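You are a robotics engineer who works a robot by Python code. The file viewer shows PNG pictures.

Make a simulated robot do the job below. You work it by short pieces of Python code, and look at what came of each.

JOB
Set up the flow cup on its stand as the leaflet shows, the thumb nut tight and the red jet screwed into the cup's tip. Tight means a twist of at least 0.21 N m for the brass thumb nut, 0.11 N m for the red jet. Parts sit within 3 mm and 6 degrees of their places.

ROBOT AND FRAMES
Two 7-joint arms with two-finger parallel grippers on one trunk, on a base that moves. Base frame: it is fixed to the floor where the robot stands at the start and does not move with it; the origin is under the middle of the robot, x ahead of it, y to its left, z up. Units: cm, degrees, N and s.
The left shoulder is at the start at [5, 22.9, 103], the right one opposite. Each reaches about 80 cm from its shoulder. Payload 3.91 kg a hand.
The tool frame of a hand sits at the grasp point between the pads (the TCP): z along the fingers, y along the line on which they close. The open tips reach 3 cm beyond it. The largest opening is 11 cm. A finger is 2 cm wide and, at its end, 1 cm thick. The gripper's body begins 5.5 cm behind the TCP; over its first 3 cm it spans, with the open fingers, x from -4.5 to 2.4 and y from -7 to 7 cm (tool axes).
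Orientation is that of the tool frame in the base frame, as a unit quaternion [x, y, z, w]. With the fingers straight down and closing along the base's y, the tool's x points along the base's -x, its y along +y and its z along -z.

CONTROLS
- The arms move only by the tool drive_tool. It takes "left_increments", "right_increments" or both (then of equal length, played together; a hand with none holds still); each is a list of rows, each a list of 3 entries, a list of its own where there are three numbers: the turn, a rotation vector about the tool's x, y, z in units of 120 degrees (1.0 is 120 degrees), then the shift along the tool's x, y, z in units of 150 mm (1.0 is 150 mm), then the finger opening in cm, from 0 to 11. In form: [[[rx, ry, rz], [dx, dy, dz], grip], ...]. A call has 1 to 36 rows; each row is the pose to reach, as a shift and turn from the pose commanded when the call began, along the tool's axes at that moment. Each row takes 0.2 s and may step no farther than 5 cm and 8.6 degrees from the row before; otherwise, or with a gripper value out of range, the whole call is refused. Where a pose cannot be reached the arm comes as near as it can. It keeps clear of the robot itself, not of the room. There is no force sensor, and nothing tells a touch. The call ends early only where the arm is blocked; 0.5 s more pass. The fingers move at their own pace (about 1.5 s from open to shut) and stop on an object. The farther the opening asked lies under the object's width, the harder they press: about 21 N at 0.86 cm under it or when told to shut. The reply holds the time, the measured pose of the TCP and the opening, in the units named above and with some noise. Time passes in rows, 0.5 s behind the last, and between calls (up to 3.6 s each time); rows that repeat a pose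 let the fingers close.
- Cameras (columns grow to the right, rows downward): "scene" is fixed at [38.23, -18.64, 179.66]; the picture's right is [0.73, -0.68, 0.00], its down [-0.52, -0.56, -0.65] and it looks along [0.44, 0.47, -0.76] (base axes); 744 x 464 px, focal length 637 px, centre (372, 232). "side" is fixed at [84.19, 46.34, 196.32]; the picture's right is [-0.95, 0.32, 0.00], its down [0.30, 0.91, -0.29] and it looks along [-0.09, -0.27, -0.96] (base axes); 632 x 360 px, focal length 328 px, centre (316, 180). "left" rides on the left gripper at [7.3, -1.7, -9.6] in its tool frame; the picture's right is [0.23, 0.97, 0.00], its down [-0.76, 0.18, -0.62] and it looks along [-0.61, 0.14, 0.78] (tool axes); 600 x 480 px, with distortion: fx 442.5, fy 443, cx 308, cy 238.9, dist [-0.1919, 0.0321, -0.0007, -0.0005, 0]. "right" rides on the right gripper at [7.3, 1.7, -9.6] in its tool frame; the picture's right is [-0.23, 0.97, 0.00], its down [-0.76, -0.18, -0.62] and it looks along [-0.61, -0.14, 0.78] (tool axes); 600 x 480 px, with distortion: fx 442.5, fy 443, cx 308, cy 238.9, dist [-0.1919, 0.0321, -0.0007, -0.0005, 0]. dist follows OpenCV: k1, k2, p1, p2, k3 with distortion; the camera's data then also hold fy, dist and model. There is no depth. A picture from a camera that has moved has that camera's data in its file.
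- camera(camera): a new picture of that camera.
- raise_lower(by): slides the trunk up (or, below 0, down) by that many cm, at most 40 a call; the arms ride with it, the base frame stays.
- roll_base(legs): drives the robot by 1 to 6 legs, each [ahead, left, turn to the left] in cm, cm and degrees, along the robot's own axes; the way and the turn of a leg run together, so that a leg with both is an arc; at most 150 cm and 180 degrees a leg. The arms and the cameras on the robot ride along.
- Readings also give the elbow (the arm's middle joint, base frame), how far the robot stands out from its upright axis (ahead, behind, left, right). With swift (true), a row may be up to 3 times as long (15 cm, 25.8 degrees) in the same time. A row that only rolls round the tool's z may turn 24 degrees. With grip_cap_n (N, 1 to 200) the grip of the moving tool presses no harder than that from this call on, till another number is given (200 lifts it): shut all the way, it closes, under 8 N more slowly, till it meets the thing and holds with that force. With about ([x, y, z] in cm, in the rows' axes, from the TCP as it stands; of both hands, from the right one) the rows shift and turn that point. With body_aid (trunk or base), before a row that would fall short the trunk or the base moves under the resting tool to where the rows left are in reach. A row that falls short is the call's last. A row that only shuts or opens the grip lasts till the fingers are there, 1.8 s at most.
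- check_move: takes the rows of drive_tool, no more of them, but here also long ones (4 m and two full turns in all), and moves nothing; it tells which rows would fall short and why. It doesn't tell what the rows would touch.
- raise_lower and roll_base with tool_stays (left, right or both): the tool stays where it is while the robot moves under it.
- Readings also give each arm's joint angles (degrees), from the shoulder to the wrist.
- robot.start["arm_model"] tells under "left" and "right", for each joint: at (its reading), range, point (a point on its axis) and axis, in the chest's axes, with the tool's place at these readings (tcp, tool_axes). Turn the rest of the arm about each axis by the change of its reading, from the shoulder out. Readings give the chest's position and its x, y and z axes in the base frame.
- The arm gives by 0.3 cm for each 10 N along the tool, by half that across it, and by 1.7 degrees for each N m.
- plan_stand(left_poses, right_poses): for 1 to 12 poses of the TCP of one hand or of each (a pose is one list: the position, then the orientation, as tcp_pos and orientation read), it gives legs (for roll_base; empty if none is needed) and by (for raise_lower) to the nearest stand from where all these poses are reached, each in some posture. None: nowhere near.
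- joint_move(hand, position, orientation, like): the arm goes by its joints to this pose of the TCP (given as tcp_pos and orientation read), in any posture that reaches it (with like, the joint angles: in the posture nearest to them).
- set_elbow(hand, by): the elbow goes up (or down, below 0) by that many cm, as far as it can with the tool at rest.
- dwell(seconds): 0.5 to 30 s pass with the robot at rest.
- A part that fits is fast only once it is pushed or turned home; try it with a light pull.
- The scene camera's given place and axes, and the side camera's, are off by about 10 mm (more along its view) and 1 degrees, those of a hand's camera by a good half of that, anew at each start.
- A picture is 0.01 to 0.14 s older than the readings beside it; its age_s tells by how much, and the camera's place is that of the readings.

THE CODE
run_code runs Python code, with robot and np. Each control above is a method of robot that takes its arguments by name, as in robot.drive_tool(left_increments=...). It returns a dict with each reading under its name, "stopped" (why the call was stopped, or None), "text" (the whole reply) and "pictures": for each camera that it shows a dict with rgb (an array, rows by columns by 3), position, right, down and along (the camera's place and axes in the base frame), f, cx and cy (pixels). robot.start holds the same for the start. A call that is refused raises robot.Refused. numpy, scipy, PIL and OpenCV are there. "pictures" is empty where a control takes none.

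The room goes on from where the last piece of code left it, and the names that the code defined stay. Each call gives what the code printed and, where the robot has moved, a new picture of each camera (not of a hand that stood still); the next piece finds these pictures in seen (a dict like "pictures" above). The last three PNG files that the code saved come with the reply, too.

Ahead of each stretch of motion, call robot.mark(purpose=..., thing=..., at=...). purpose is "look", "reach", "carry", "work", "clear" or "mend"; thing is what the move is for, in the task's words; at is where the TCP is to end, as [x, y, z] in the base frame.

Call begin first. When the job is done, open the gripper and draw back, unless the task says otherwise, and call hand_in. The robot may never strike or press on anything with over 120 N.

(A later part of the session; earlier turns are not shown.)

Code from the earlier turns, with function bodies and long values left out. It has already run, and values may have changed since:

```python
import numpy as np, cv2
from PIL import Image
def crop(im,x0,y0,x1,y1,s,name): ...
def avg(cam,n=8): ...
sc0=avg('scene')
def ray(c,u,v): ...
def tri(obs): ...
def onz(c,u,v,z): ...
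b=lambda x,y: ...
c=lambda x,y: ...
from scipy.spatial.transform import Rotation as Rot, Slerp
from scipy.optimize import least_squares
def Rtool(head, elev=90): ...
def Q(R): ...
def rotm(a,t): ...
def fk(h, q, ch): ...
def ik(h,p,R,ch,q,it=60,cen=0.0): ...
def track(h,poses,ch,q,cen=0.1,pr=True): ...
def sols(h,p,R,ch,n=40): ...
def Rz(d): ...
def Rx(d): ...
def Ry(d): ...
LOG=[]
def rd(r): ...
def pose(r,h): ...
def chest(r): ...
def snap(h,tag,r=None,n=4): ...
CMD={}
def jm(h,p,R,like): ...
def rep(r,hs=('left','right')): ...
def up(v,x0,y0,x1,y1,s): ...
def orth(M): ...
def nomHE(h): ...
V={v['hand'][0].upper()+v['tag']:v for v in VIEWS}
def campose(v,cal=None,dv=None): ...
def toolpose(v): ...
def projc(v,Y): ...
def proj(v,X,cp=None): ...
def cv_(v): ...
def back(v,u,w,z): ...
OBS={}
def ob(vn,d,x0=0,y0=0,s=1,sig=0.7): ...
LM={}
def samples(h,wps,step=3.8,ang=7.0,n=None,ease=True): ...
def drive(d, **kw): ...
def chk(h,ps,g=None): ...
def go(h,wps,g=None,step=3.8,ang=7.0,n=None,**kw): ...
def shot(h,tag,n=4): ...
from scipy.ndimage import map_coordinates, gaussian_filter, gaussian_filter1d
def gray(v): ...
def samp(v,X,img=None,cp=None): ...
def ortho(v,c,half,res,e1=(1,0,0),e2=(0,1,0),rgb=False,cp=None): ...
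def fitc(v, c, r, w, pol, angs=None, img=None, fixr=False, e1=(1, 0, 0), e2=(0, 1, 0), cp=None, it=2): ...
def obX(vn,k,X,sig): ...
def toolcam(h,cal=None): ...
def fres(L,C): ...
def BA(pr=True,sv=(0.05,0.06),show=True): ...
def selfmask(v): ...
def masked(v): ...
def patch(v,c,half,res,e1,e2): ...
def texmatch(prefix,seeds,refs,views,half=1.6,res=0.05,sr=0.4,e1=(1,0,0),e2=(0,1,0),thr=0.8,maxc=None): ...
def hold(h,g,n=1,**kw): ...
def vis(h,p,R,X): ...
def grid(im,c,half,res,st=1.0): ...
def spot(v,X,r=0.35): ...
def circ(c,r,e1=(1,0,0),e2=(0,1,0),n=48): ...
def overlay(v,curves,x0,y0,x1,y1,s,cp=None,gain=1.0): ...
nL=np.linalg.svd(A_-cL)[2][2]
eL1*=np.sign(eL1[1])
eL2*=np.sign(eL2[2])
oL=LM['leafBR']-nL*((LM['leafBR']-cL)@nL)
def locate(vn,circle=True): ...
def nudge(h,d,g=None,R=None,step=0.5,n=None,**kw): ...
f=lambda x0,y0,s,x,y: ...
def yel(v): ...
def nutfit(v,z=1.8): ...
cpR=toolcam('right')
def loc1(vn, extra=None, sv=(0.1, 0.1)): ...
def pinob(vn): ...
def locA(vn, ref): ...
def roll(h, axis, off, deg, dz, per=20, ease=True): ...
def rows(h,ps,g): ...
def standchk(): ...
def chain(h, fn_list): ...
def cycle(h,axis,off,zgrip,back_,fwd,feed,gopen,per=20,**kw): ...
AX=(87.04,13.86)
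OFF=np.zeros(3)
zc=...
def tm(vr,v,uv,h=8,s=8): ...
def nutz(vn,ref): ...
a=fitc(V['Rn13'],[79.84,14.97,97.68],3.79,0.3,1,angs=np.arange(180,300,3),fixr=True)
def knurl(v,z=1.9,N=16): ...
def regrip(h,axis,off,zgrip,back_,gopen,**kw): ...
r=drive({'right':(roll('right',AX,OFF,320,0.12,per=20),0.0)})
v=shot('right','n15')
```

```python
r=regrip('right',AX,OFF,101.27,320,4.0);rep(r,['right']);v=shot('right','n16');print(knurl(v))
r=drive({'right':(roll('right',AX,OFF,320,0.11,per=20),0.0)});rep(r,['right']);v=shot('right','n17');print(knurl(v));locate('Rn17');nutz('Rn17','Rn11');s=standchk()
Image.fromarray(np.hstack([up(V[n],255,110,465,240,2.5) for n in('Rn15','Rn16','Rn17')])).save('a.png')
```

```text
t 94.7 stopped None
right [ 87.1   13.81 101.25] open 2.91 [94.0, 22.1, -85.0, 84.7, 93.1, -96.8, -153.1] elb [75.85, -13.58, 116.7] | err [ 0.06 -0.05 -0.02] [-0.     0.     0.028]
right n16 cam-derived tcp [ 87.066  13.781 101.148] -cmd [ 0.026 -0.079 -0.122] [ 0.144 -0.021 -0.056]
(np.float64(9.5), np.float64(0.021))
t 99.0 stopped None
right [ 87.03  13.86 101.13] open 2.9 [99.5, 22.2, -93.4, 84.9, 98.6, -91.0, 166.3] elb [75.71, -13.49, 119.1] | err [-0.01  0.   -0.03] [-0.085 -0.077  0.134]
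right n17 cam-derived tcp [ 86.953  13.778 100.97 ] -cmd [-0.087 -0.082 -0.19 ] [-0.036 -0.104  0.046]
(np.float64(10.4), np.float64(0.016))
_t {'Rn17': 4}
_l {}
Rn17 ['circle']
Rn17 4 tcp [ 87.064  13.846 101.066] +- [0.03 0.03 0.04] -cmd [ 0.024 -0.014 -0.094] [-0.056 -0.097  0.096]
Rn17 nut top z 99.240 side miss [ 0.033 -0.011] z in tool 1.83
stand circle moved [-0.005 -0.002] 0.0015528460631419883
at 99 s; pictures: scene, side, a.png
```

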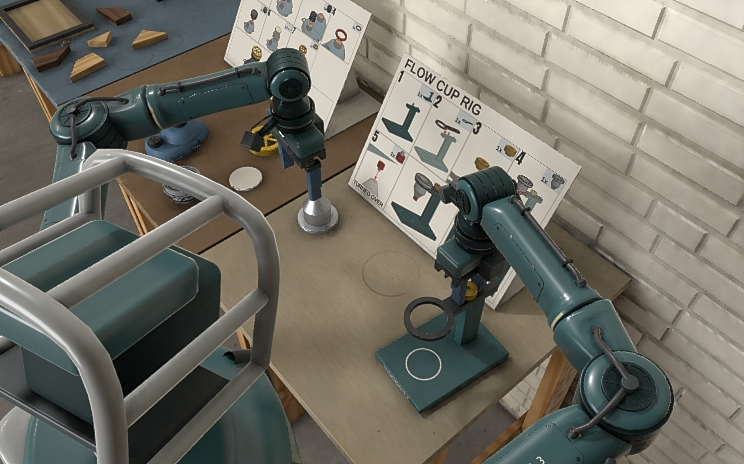

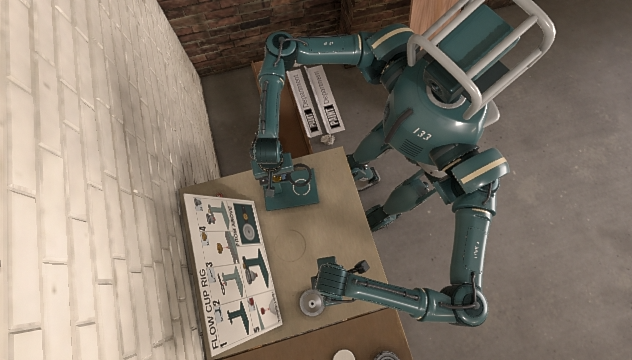

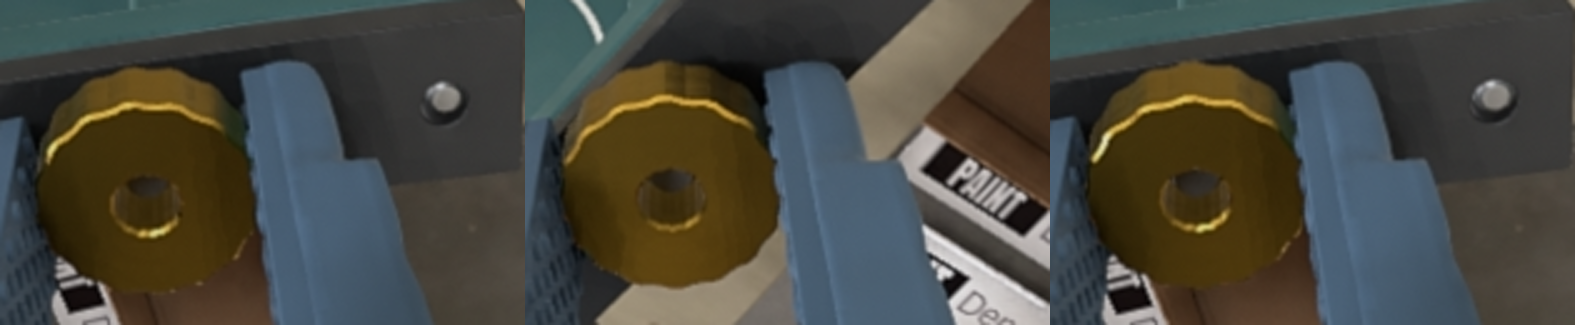

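```python
def wrap(a,p=22.5): return (a+p/2)%p-p/2
r=regrip('right',AX,OFF,101.18,320,4.0);rep(r,['right']);v=shot('right','n18');k0=knurl(v)[0];print(k0)
for i in range(3):
    r=drive({'right':(roll('right',AX,OFF,106.6,0.035,per=18),0.0)});rep(r,['right']);v=shot('right','n19_%d'%i);k=knurl(v);print('knurl',k,'slip',wrap(k[0]-k0));s=standchk()
    if abs(wrap(k[0]-k0))>2.2 or r['stopped']:break
Image.fromarray(np.hstack([up(x,255,110,465,240,3) for x in(V['Rn18'],v)])).save('a.png')
```

```text
t 104.4 stopped None
right [ 86.94  13.77 101.22] open 2.94 [93.1, 22.2, -84.2, 85.0, 92.3, -97.2, -153.0] elb [75.97, -14.15, 116.38] | err [-0.1  -0.09  0.04] [-0.     0.     0.134]
right n18 cam-derived tcp [ 86.955  13.805 101.208] -cmd [-0.085 -0.055  0.028] [ 0.073 -0.063 -0.024]
-9.0
t 106.2 stopped None
right [ 87.02  14.04 101.17] open 2.94 [94.9, 22.2, -86.9, 85.1, 93.9, -95.2, -46.2] elb [75.57, -13.98, 117.03] | err [-0.02   0.18   0.025] [ 0.138 -0.216  0.007]
right n19_0 cam-derived tcp [ 87.036  13.952 101.118] -cmd [-0.004  0.092 -0.027] [ 0.034 -0.187 -0.169]
knurl (np.float64(-5.4), np.float64(0.019)) slip 3.5999999999999996
stand circle moved [-0.005 -0.002] 0.0008740862432163876
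at 106 s; pictures: scene, right, side, a.png
```

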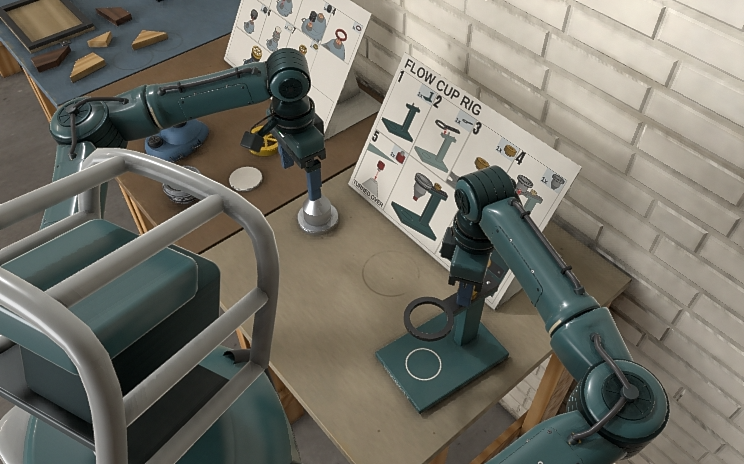

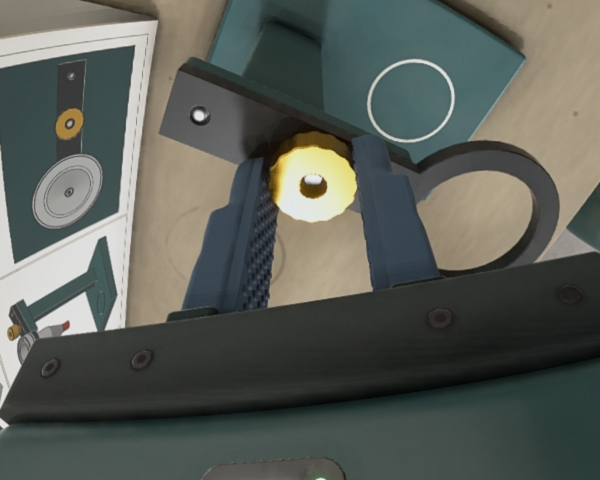

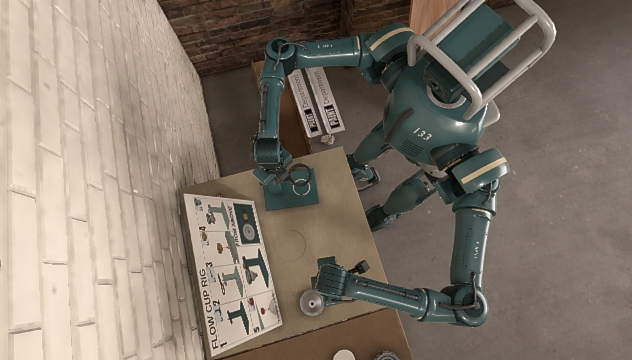

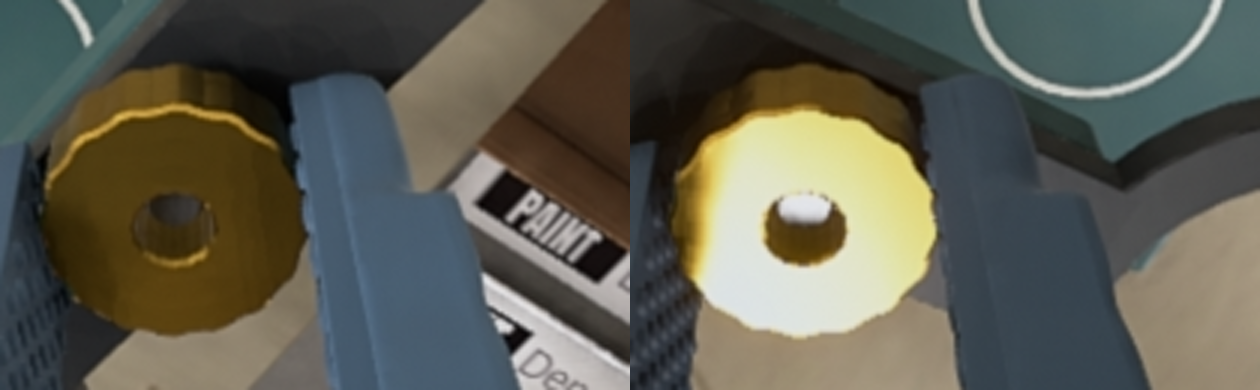

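```python
def knurl2(v,z=1.85,N=16):
    c_=fitc(v,[0,0,z],0.45,0.2,0,cp=cpR,angs=np.r_[60:301:5],fixr=True)[0];out=[]
    for a,zz in((np.radians(np.r_[125:236:1.0]),0),(np.radians(np.r_[-55:56:1.0]),0)):
        t=np.linspace(1.36,1.62,53);X=c_+np.stack([np.cos(a)[:,None]*t,np.sin(a)[:,None]*t,0*a[:,None]*t],-1)
        Gs=[gaussian_filter1d(samp(v,X,v['rgb'][...,j].astype(np.float32),cpR),3,axis=1,order=1,mode='nearest') for j in range(3)]
        G=np.sqrt(sum(g**2 for g in Gs)) if a[0]>0 else -Gs[0];rr=t[G.argmax(1)]
        A=np.c_[np.ones_like(a),np.cos(a),np.sin(a),np.cos(N*a),np.sin(N*a)];x=least_squares(lambda x:A@x-rr,[1.48,0,0,0,0],loss='cauchy',f_scale=.02).x
        out+=[float(round(np.degrees(np.arctan2(x[4],x[3]))/N,1)),float(round(np.hypot(x[3],x[4]),3))]
    return out
for n in('Rn5','Rn7','Rn10','Rn11','Rn14','Rn15','Rn16','Rn17','Rn18','Rn19_0'):print(n,knurl2(V[n]))
Image.fromarray(np.hstack([ortho(V[n],[0,0,1.85],2,0.006,rgb=True,cp=cpR) for n in('Rn18','Rn19_0')])).save('a.png')
```

```text
Rn5 [-9.4, 0.019, -10.9, 0.024]
Rn7 [-10.7, 0.021, -9.6, 0.023]
Rn10 [-9.7, 0.017, 10.7, 0.022]
Rn11 [10.2, 0.02, -10.9, 0.023]
Rn14 [5.1, 0.021, 5.5, 0.023]
Rn15 [3.1, 0.008, 6.5, 0.025]
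Rn16 [10.1, 0.024, 9.4, 0.023]
Rn17 [8.8, 0.035, 11.0, 0.023]
Rn18 [-7.4, 0.019, -7.1, 0.023]
Rn19_0 [-7.0, 0.025, -7.1, 0.022]
at 106 s; pictures: a.png
```

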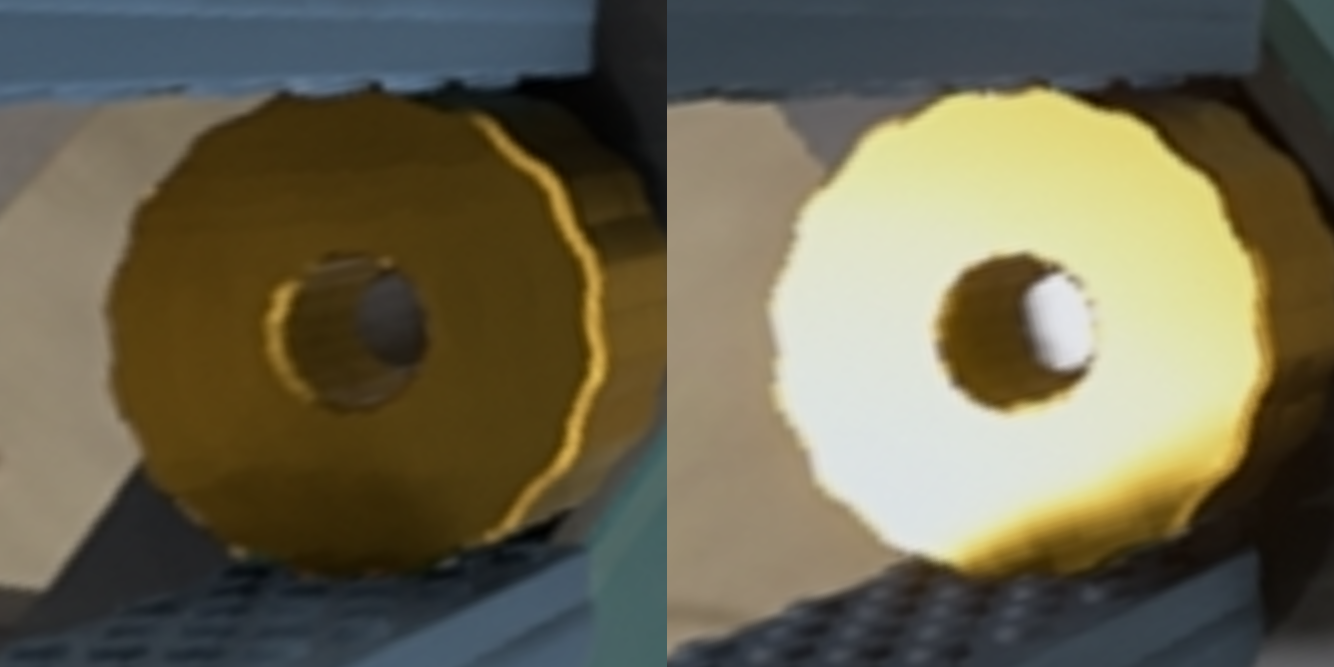

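```python
def kph(v):
    k=knurl2(v);z=k[1]*np.exp(1j*np.radians(k[0]*16))+k[3]*np.exp(1j*np.radians(k[2]*16));return np.degrees(np.angle(z))/16
k0=kph(V['Rn18'])
for i in (1,2):
    r=drive({'right':(roll('right',AX,OFF,106.7,0.035,per=18),0.0)});rep(r,['right']);v=shot('right','n19_%d'%i);print('knurl',knurl2(v),'slip',wrap(kph(v)-k0));s=standchk()
    if abs(wrap(kph(v)-k0))>2 or r['stopped']:break
Image.fromarray(np.hstack([ortho(x,[0,0,1.85],2,0.006,rgb=True,cp=cpR) for x in(V['Rn18'],v)])).save('a.png')
```

```text
t 108.0 stopped None
right [ 87.02  13.87 101.12] open 2.97 [96.7, 22.3, -89.6, 85.1, 95.8, -93.4, 60.3] elb [75.72, -14.11, 118.04] | err [-0.02  0.01  0.01] [ 0.023 -0.228 -0.222]
right n19_1 cam-derived tcp [ 87.036  13.961 101.037] -cmd [-0.004  0.101 -0.073] [-0.04  -0.202 -0.136]
knurl [8.1, 0.017, 8.2, 0.024] slip -7.105756875471975
stand circle moved [-0.006 -0.002] 0.0010518464922570914
at 108 s; pictures: scene, right, side, a.png
```

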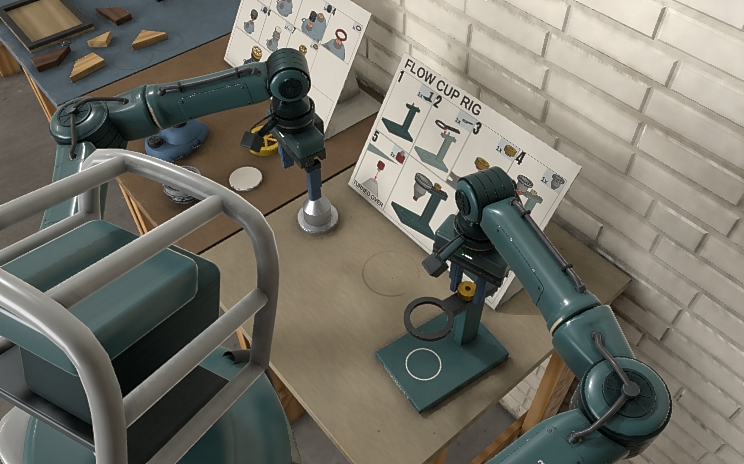

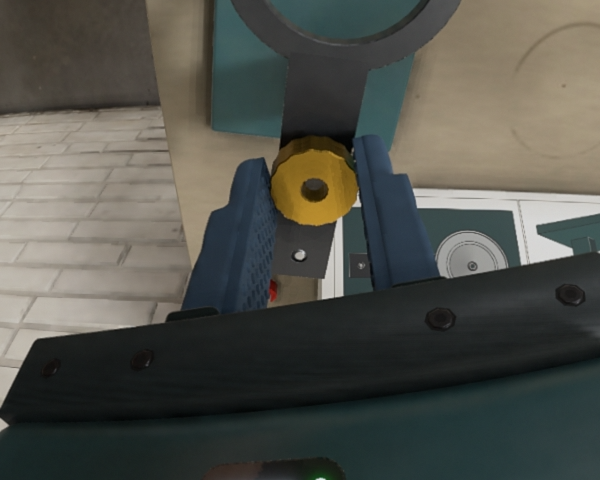

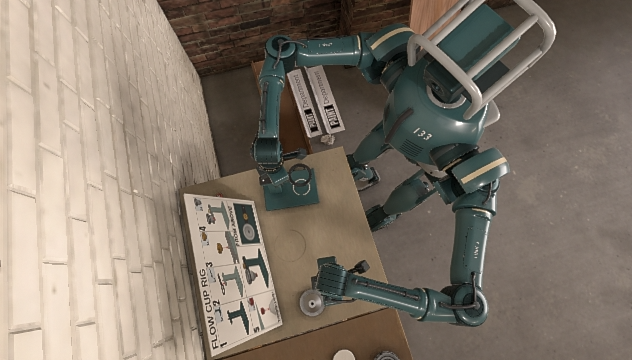

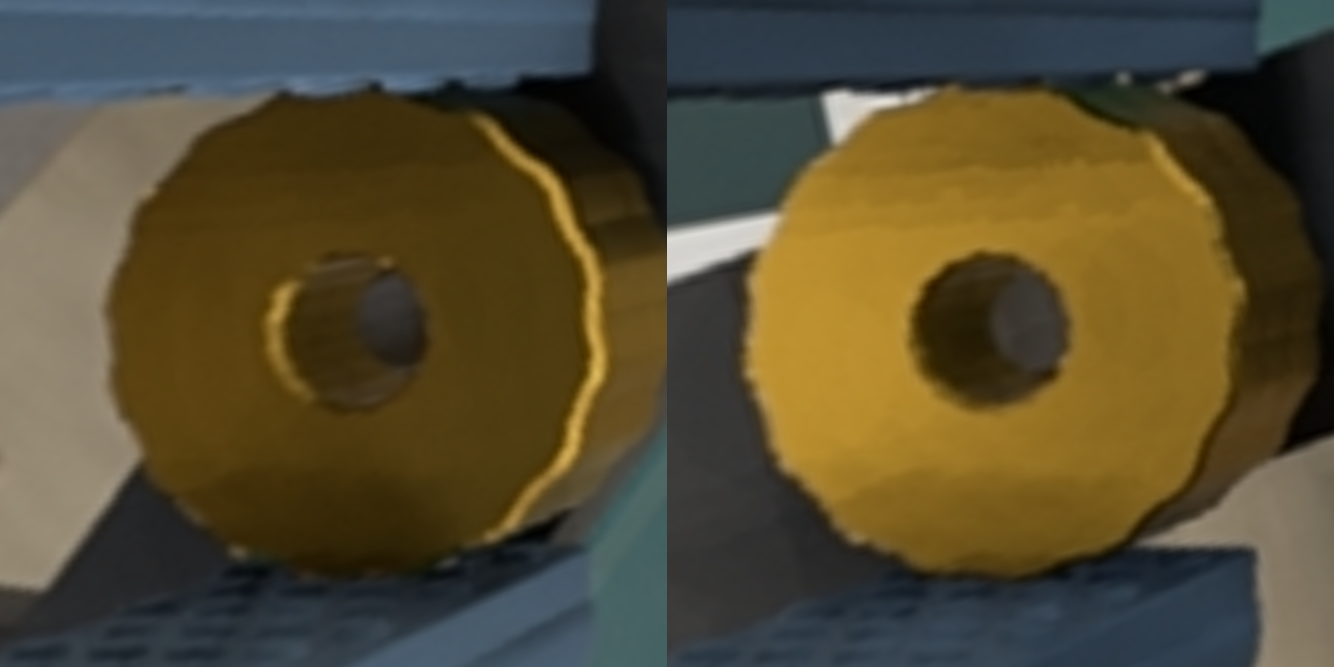

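```python
kp=kph(V['Rn19_1']);locate('Rn19_1');loc1('Rn19_1')
ps=[CMD['right']]*2+roll('right',AX,OFF,10,0.0,per=5,ease=False)
r=drive({'right':(ps,0.0)},grip_cap_n=200);rep(r,['right']);v=shot('right','n20');locate('Rn20');loc1('Rn20');print('knurl',knurl2(v),'slip',wrap(kph(v)-kp));kp=kph(v);s=standchk()
```

```text
_t {'Rn19_1': 13}
_l {'Rn19_1': 2}
Rn19_1 ['dot', 's4', 'stain']
Rn19_1 18 tcp [ 86.951  13.889 101.13 ] +- [0.04 0.04 0.04] -cmd [-0.089  0.029  0.02 ] [-0.021 -0.22   0.083]
t 109.2 stopped None
right [ 87.07  13.89 101.09] open 2.87 [96.7, 22.2, -89.6, 84.8, 95.7, -93.5, 70.1] elb [76.01, -13.82, 118.25] | err [ 0.03  0.03 -0.02] [-0.111 -0.231 -0.096]
right n20 cam-derived tcp [ 87.067  13.836 100.953] -cmd [ 0.027 -0.024 -0.157] [-0.057 -0.168  0.061]
_t {'Rn20': 11}
_l {'Rn20': 3}
Rn20 ['dot', 's4', 'stain']
Rn20 17 tcp [ 87.036  13.845 101.062] +- [0.04 0.04 0.04] -cmd [-0.004 -0.015 -0.048] [ 0.001 -0.15   0.01 ]
knurl [0.1, 0.022, -1.2, 0.025] slip -8.750486308769494
stand circle moved [-0.006 -0.002] 0.0010518464922570914
at 109 s; pictures: scene, right, side
```

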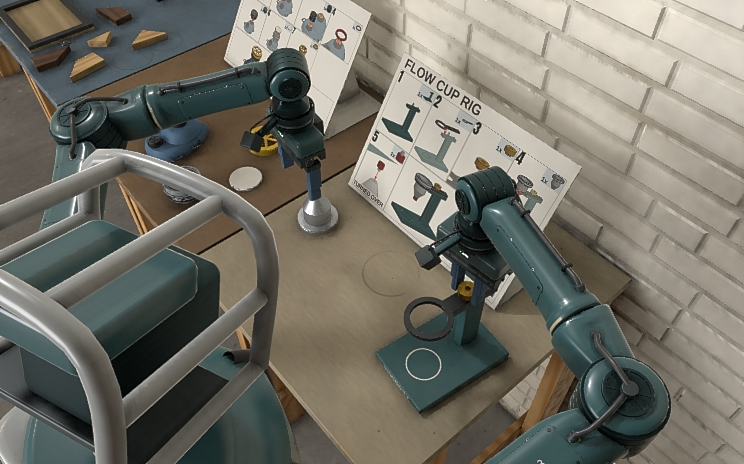

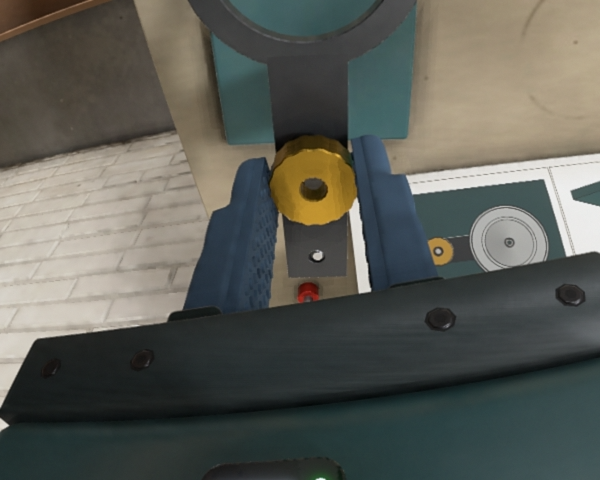

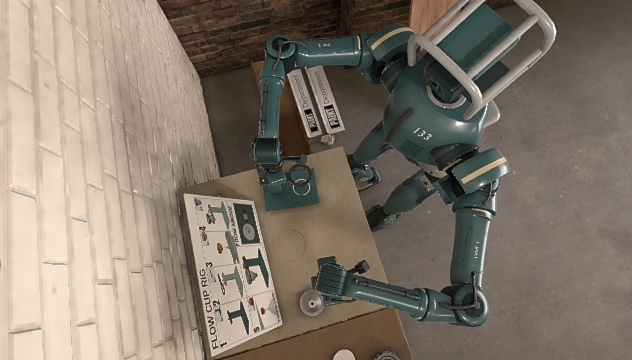

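```python
uS=(LM['circle']-LM['pin'])*[1,1,0];uS/=np.linalg.norm(uS);wS=np.array([-uS[1],uS[0],0])
def hit(o,d):
    best=[]
    def pl(n,p0,test):
        t=((np.array(p0)-o)@n)/(d@n)
        if t>2 and test(o+t*d):best.append(t)
    Z=np.array([0,0,1.]);sx=lambda X:((X-LM['stud'])@uS,(X-LM['stud'])@wS)
    pl(Z,[0,0,97.66],lambda X:(-6<sx(X)[0]<4 and abs(sx(X)[1])<1.7) or 2.4<np.hypot(sx(X)[0]-7.29,sx(X)[1])<4.2)
    pl(Z,[0,0,83.3],lambda X:-5<sx(X)[0]<13.3 and abs(sx(X)[1])<6.7)
    pl(Z,[0,0,81.88],lambda X:60<X[0]<122 and X[1]>4.5-(X[0]-60)*0.045)
    pl(nL,oL,lambda X:0<(X-oL)@eL1<42 and 0<(X-oL)@eL2<30.5)
    pl(Z,[0,0,0],lambda X:True);pl(np.array([1.,0,0]),[123,0,0],lambda X:True)
    return o+min(best)*d if best else o+200*d
def relpose(v1,v2,excl=None):
    m=cv2.erode(selfmask(v1)&selfmask(v2),np.ones((21,21),np.uint8));cv2.circle(m,(312,182),62,0,-1)
    if excl is not None: m&=excl
    def pre(v):
        g=np.log(gray(v)+8);g=g-gaussian_filter(g,10);return np.clip(128+g*250,0,255).astype(np.uint8)
    a,b_=pre(v1),pre(v2);p=cv2.goodFeaturesToTrack(a,400,0.01,6,mask=m);q,st,er=cv2.calcOpticalFlowPyrLK(a,b_,p,None,winSize=(17,17),maxLevel=2,criteria=(3,50,1e-3));ok=st[:,0]==1;p=p[ok,0];q=q[ok,0]
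    c1=cv_(v1);X=np.array([hit(*ray(c1,*u)) for u in p]);pt,Rt=toolpose(v1);pc,Rc=campose(v1)
    def f(x):
        dR=Rot.from_rotvec(np.radians(x[3:])).as_matrix();return (proj(v1,X,(pt+x[:3]+dR@(pc-pt),dR@Rc))-q).ravel()
    s=least_squares(f,np.zeros(6),loss='cauchy',f_scale=0.15);sd=np.sqrt(np.diag(np.linalg.inv(s.jac.T@s.jac)))*0.2
    return s.x.round(3),sd.round(3),len(p),round(float(np.median(abs(s.fun))),2)
print('test',relpose(V['Rn8'],V['Rn9']))
kp=kph(V['Rn20'])
r=drive({'right':(roll('right',AX,OFF,12,0.0,per=3,ease=False),0.0)});rep(r,['right']);v=shot('right','n21');locate('Rn21');loc1('Rn21');print('knurl',knurl2(v),'slip',wrap(kph(v)-kp+12)-12);s=standchk()
```

```text
test (array([ 0.036, -0.009, -0.09 , -0.037,  0.029,  0.019]), array([0.003, 0.003, 0.007, 0.006, 0.007, 0.008]), 163, 0.13)
t 110.5 stopped None
right [ 87.    13.89 101.08] open 2.87 [98.2, 22.2, -91.0, 85.1, 97.0, -92.7, 81.6] elb [75.77, -14.07, 118.48] | err [-0.04  0.03 -0.03] [-0.031 -0.343  0.658]
right n21 cam-derived tcp [ 87.072  13.847 101.009] -cmd [ 0.032 -0.013 -0.101] [-0.085 -0.202  0.57 ]
_t {'Rn21': 6}
_l {'Rn21': 2}
Rn21 ['s4', 'stain']
Rn21 10 tcp [ 86.998  13.882 101.08 ] +- [0.04 0.04 0.04] -cmd [-0.042  0.022 -0.03 ] [-0.051 -0.17   0.56 ]
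knurl [-2.5, 0.027, -5.0, 0.029] slip -3.2045972076941425
stand circle moved [-0.006 -0.001] 0.0014326912704853978
at 110 s; pictures: scene, right, side
```

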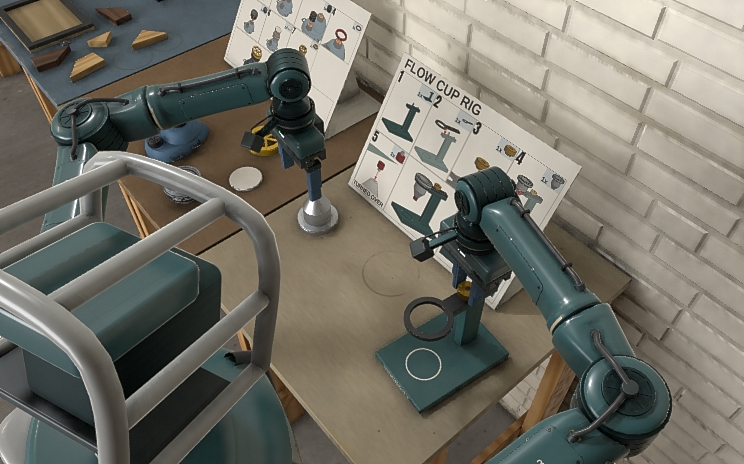

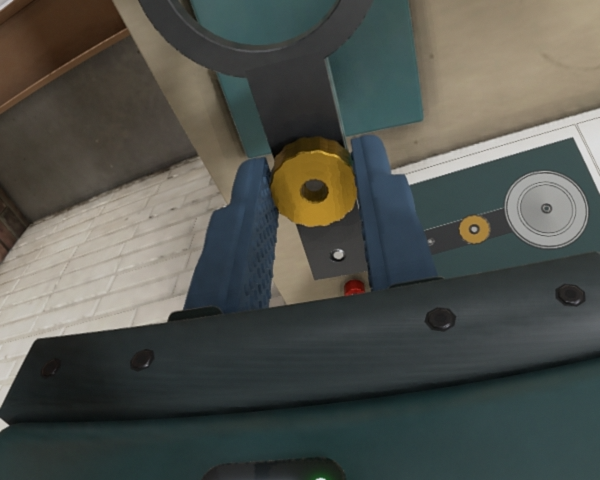

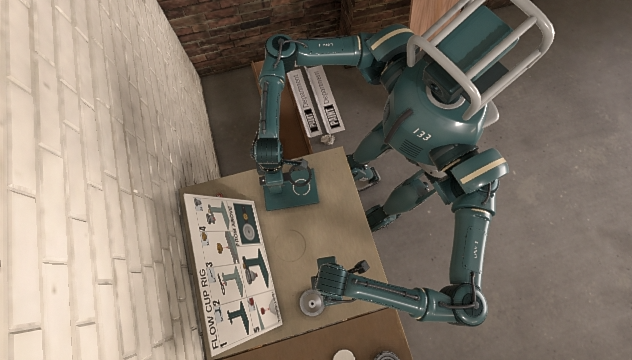

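```python
v1=avg('right');v1.update({k:V['Rn21'][k] for k in('hand','tcp','Rt','open','dv')})
robot.mark(purpose='clear',thing='brass thumb nut',at=CMD['right'][0].tolist())
r=hold('right',4.2,n=2);rep(r,['right']);v=shot('right','n22');print(relpose(V['Rn21'],v));print('knurl',knurl2(v),knurl2(V['Rn21']));s=standchk()
print(relpose(V['Rn21'],v1))
```

```text
t 111.2 stopped None
right [ 86.98  13.9  101.07] open 4.27 [98.0, 22.3, -90.9, 85.0, 97.1, -92.6, 82.1] elb [75.77, -14.07, 118.48] | err [-0.06  0.04 -0.04] [ 0.104 -0.124 -0.027]
right n22 cam-derived tcp [ 86.967  13.934 100.925] -cmd [-0.073  0.074 -0.185] [ 0.079  0.006 -0.012]
(array([-0.028,  0.003,  0.003,  0.141,  0.205, -0.627]), array([0.004, 0.003, 0.007, 0.006, 0.009, 0.008]), 267, 0.38)
knurl [-4.2, 0.019, -4.9, 0.026] [-2.5, 0.027, -5.0, 0.029]
stand circle moved [-0.007 -0.001] 0.0009722233456110896
(array([ 0.   , -0.   , -0.   , -0.   ,  0.001,  0.   ]), array([0.001, 0.001, 0.002, 0.002, 0.003, 0.003]), 289, 0.01)
at 111 s; pictures: scene, right, side
```

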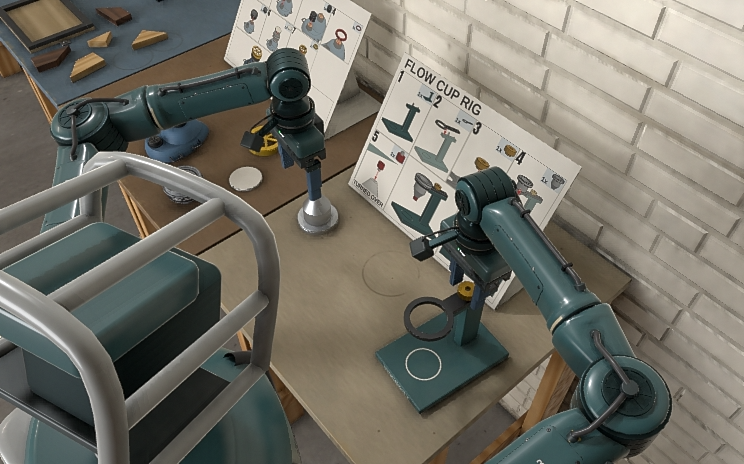

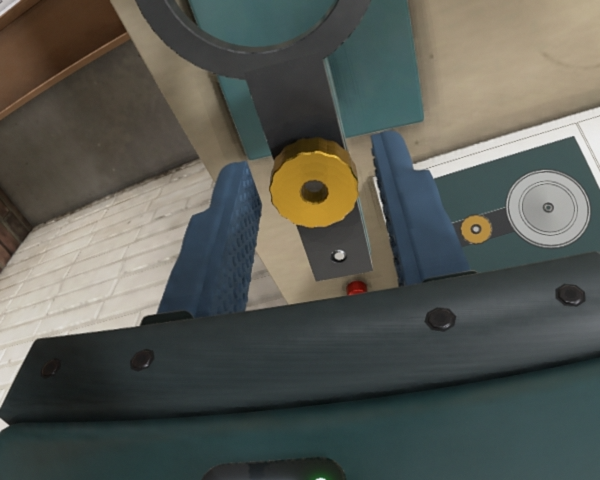

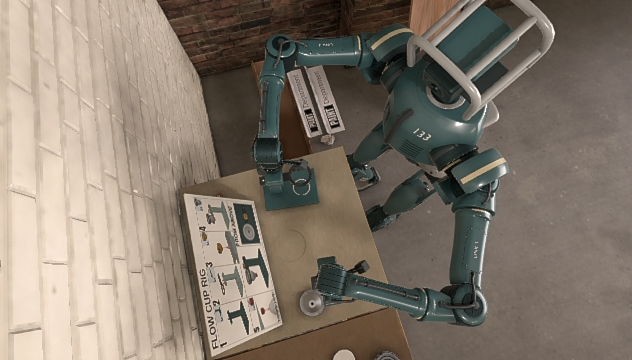

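```python
ct=LM['cuptip'];z0=LM['dot'][2];print(ct,z0)
print('tip',fitc(V['Le1'],ct,1.1,0.2,-1,angs=np.arange(-90,91,5)),fitc(V['Le1'],ct,0.48,0.2,1))
def cupcurves(c_,prof,ax=np.array([0,0,1.]),e1=(1,0,0),e2=(0,1,0)): return [circ(np.array(c_)+ax*h_,r_,e1,e2,n=72) for h_,r_ in prof]
prof=[(0,4.0),(1.2,4.0),(1.2,2.65),(4.2,2.65),(ct[2]-z0,1.1)]
Image.fromarray(np.hstack([overlay(V['Le1'],cupcurves([*ct[:2],z0],prof),300,55,440,200,6),overlay(V['Lpre'],cupcurves([*ct[:2],z0],prof),475,90,600,235,6)])).save('a.png')
Image.fromarray(np.hstack([overlay(sc0,cupcurves([*ct[:2],z0],prof),290,182,346,242,13),overlay(V['Rn6'],cupcurves([*ct[:2],z0],prof),5,275,105,353,10)])).save('b.png')
Image.fromarray(up(V['Lb2'],490,270,590,365,9)).save('c.png')
```

```text
[88.008 52.993 89.122] 81.88319815691523
tip (array([88.026, 52.991, 89.122]), np.float64(1.0949944758658035), np.float64(0.006867496175436694), np.int64(37)) (array([88.008, 52.99 , 89.122]), np.float64(0.4855375644353706), np.float64(0.006707947417524673), np.int64(72))
at 111 s; pictures: a.png, b.png, c.png
```

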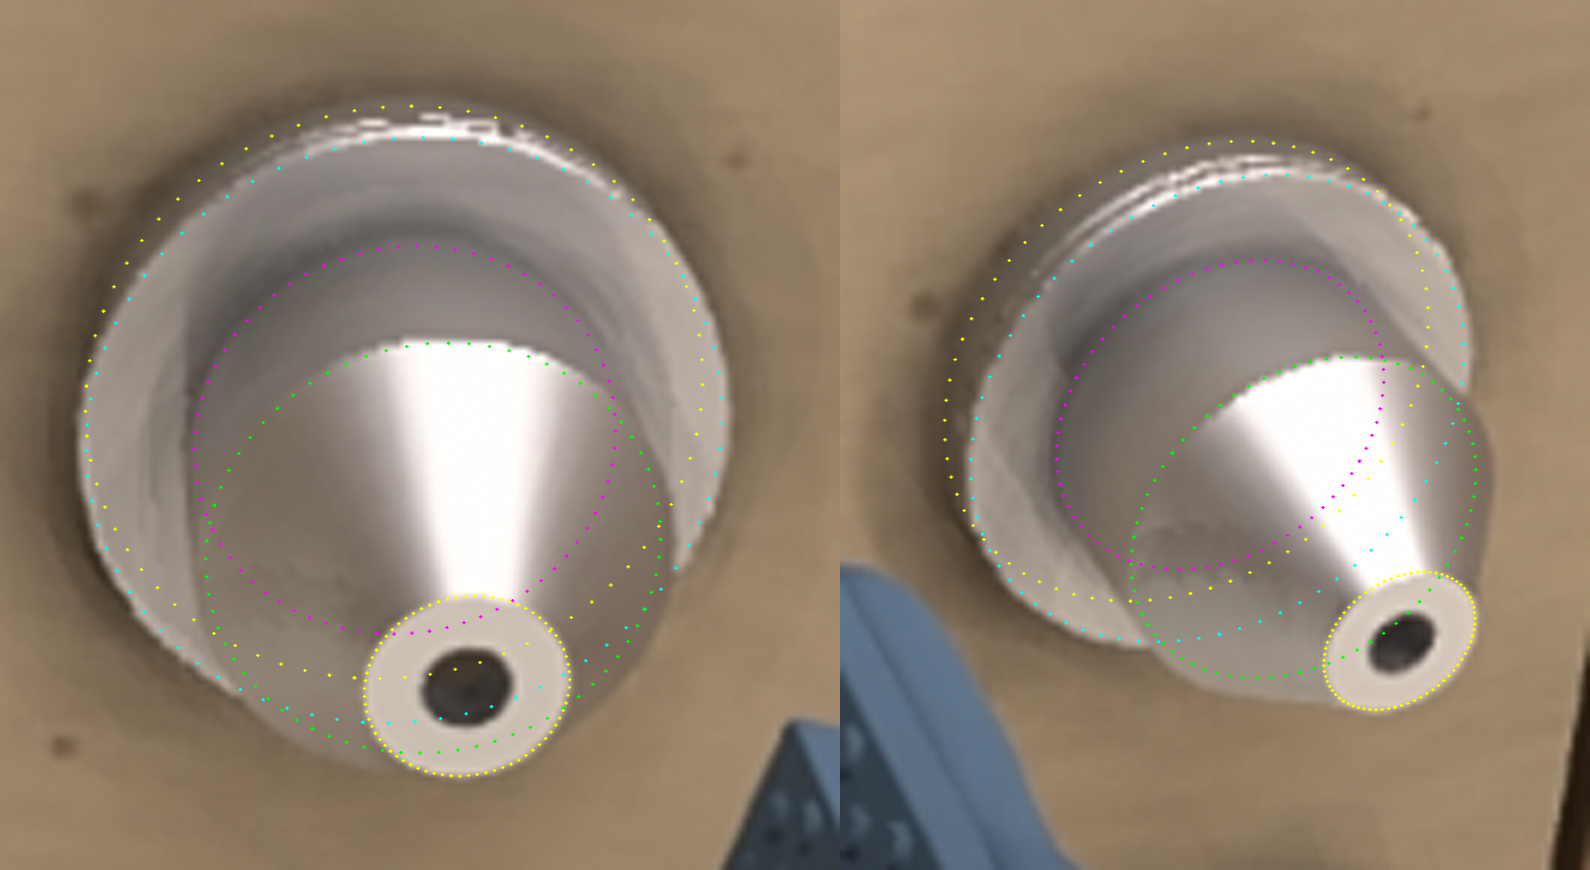

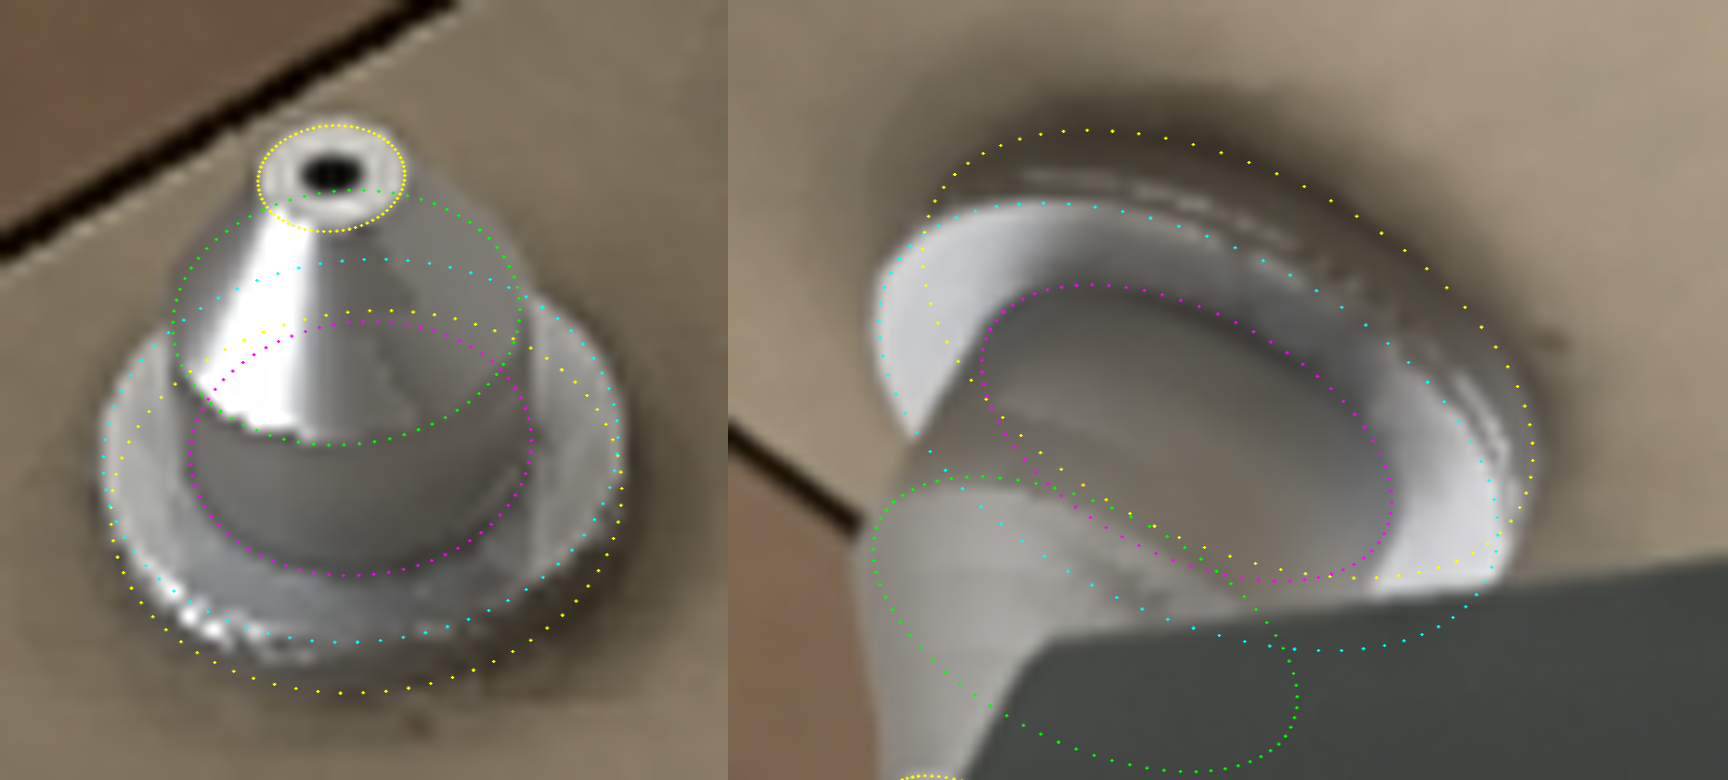

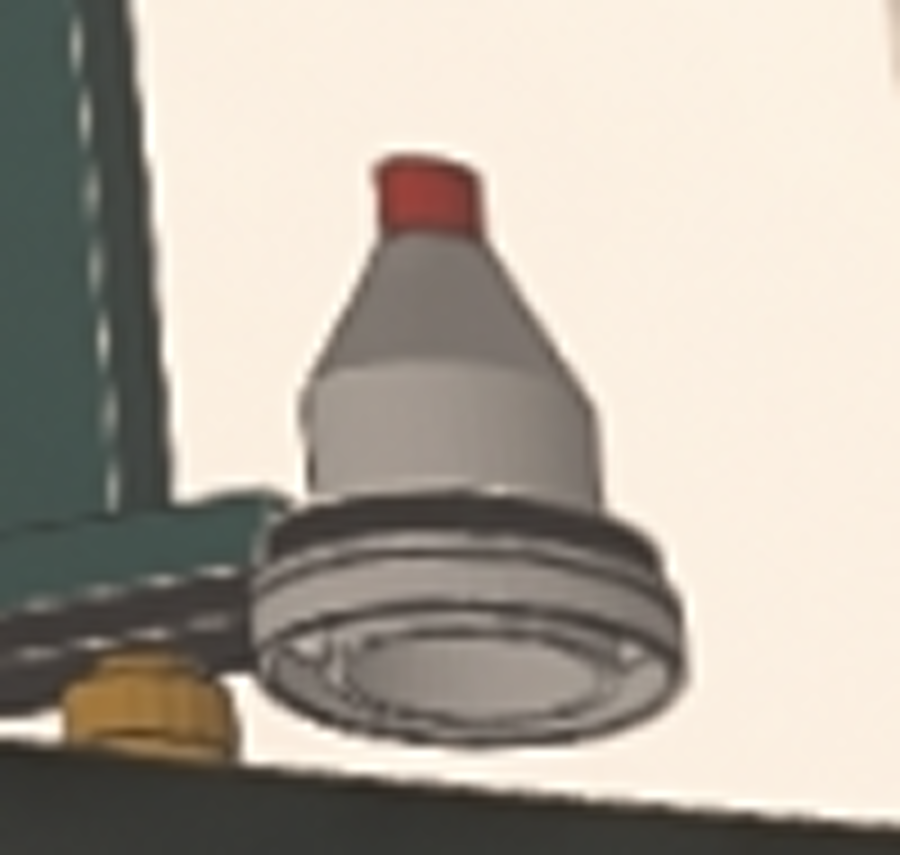

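```python
RLh=Rx(-90)@Rtool(180);RRh=Rx(90)@Rtool(180);print(RLh[:,2],RRh[:,2],RRh[:,0])
ch=chest(LOG[-1])
for X in(76,80):
  track('left',[('cup',(88,53,86.8),Rtool(180)),('up',(86,51,98),Rtool(180)),('mid',(82,40,108),Rx(-45)@Rtool(180)),('hand',(X,25,111),RLh),('back',(X,37,111),RLh)],ch,LOG[-1]['left_joint angles'],cen=0.02)
  track('right',[('up',(87,13.8,106),Rtool(172)),('wait',(X,10,111),RRh),('hand',(X,18,111),RRh),('ring',(79.8,15,110),Rtool(180)),('in',(79.8,15,101),Rtool(180))],ch,LOG[-1]['right_joint angles'],cen=0.02)
p0,R0=CMD['right']
psR=samples('right',[(p0+[0,0,5],R0),((83,10,110),Rx(35)@Rtool(176)),((79,10,111),RRh)]);print(len(psR),chk('right',psR,10.5))
psL=samples('left',[((88,53,96),Rtool(180)),((88,53,86.8),Rtool(180)),((87,52,97),Rtool(180)),((83,41,108),Rx(-45)@Rtool(180)),((79,25,111),RLh)],step=4.8,ang=8.4);print(len(psL),chk('left',psL[:36]))
```

```text
[-0. -1. -0.] [-0.  1. -0.] [-1. -0.  0.]
left cup [ 83.  42. -94.  67.  88. -80.  16.] err 0.00 worst 0.00 elbow [ 59.  59. 111.]
left up [ 93.  46. -91.  78.  92. -92.  23.] err 0.00 worst 0.00 elbow [ 58.  61. 116.]
left mid [ 87.  53. -73.  85. 128. -85.  27.] err 0.00 worst 0.00 elbow [ 54.  63. 114.]
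left hand [ 60.  51. -58. 109. 153. -49.  17.] err 0.00 worst 0.00 elbow [ 53.  62. 105.]
left back [ 53.  61. -48.  99. 160. -69.  12.] err 0.00 worst 0.00 elbow [ 48.  65. 106.]
right up [103.  22. -89.  83. 101. -97.  79.] err 0.00 worst 0.00 elbow [ 75. -14. 121.]
right wait [ 45.  66. -45. 127. 146. -30.  24.] err 0.00 worst 0.00 elbow [ 61. -34. 105.]
right hand [ 60.  53. -63. 125. 127. -19.  41.] err 0.00 worst 0.00 elbow [ 67. -29. 105.]
right ring [116.  23. -96.  95. 114. -92.  81.] err 0.00 worst 0.00 elbow [ 73. -14. 127.]
right in [ 108.   23. -101.  101.  105.  -83.   84.] err 0.00 worst 0.00 elbow [ 75. -14. 123.]
left cup [ 83.  42. -94.  67.  88. -80.  16.] err 0.00 worst 0.00 elbow [ 59.  59. 111.]
left up [ 93.  46. -91.  78.  92. -92.  23.] err 0.00 worst 0.00 elbow [ 58.  61. 116.]
left mid [ 87.  53. -73.  85. 128. -85.  27.] err 0.00 worst 0.00 elbow [ 54.  63. 114.]
left hand [ 62.  45. -58.  99. 152. -54.  17.] err 0.00 worst 0.00 elbow [ 56.  60. 104.]
left back [ 58.  53. -49.  89. 157. -73.  14.] err 0.00 worst 0.00 elbow [ 51.  63. 105.]
right up [103.  22. -89.  83. 101. -97.  79.] err 0.00 worst 0.00 elbow [ 75. -14. 121.]
right wait [ 47.  61. -46. 118. 145. -35.  24.] err 0.00 worst 0.00 elbow [ 63. -33. 104.]
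right hand [ 58.  49. -58. 116. 130. -26.  37.] err 0.00 worst 0.00 elbow [ 68. -27. 104.]
right ring [113.  23. -93.  95. 112. -94.  82.] err 0.00 worst 0.00 elbow [ 74. -14. 126.]
right in [106.  24. -99. 101. 104. -85.  84.] err 0.00 worst 0.00 elbow [ 75. -15. 122.]
16 every row is in reach
19 every row is in reach
at 111 s; pictures: scene, side
```

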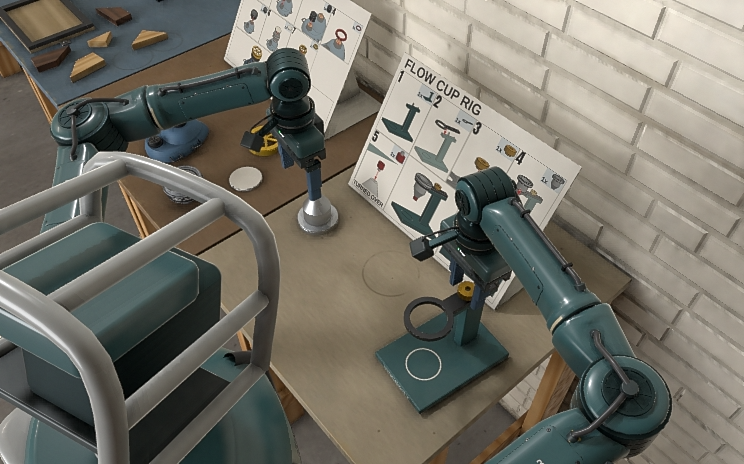

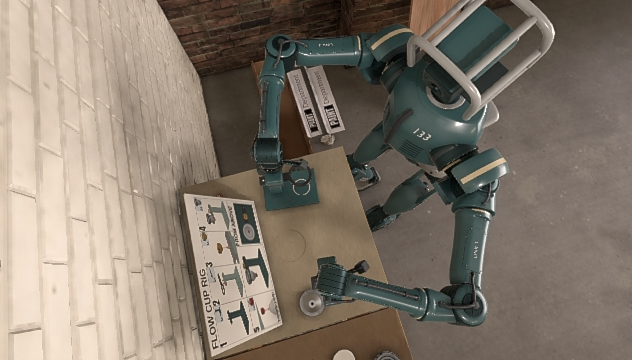

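```python
robot.mark(purpose='clear',thing='brass thumb nut',at=[79,10,111])
r=drive({'right':(psR,[4.2]*2+[10.5]*(len(psR)-2))});rep(r,['right']);shot('right','h0')
robot.mark(purpose='reach',thing='flow cup',at=[88.0,53.0,86.8])
r=go('left',[((88.05,53.03,95),Rtool(180)),((88.05,53.03,86.85),Rtool(180))],8.0,step=3);rep(r,['left']);v=shot('left','f1');locate('Lf1');p,R=loc1('Lf1')
cpL=toolcam('left');zt_=p[2]-ct[2];print('tip in tool',fitc(v,[0,0,zt_],0.48,0.3,1,cp=cpL),R.T@(ct-p))
```

```text
t 114.8 stopped None
right [ 79.01   9.99 110.96] open 10.49 [48.0, 61.8, -47.0, 120.6, 145.4, -33.2, 24.2] elb [61.86, -33.29, 104.6] | err [ 0.01 -0.01 -0.04] [ 0.    -0.162 -0.324]
right h0 cam-derived tcp [ 79.055  10.041 110.923] -cmd [ 0.055  0.041 -0.077] [ 0.087 -0.148 -0.245]
t 117.0 stopped None
left [87.98 53.14 86.96] open 7.97 [82.2, 42.3, -92.9, 66.6, 88.1, -80.2, 15.8] elb [58.84, 59.17, 110.98] | err [-0.07  0.11  0.11] [-0.229 -0.     0.115]
left f1 cam-derived tcp [87.799 53.115 86.96 ] -cmd [-0.251  0.085  0.11 ] [-0.292  0.093  0.191]
_t {}
_l {}
Lf1 []
Lf1 0 tcp [87.911 53.13  86.961] +- [0.06 0.06 0.06] -cmd [-0.139  0.1    0.111] [-0.29   0.074  0.19 ]
tip in tool (array([-0.145, -0.217, -2.162]), np.float64(0.500027138447506), np.float64(0.0012661207826059895), np.int64(72)) [-0.095 -0.149 -2.161]
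at 117 s; pictures: scene, right, left, side
```

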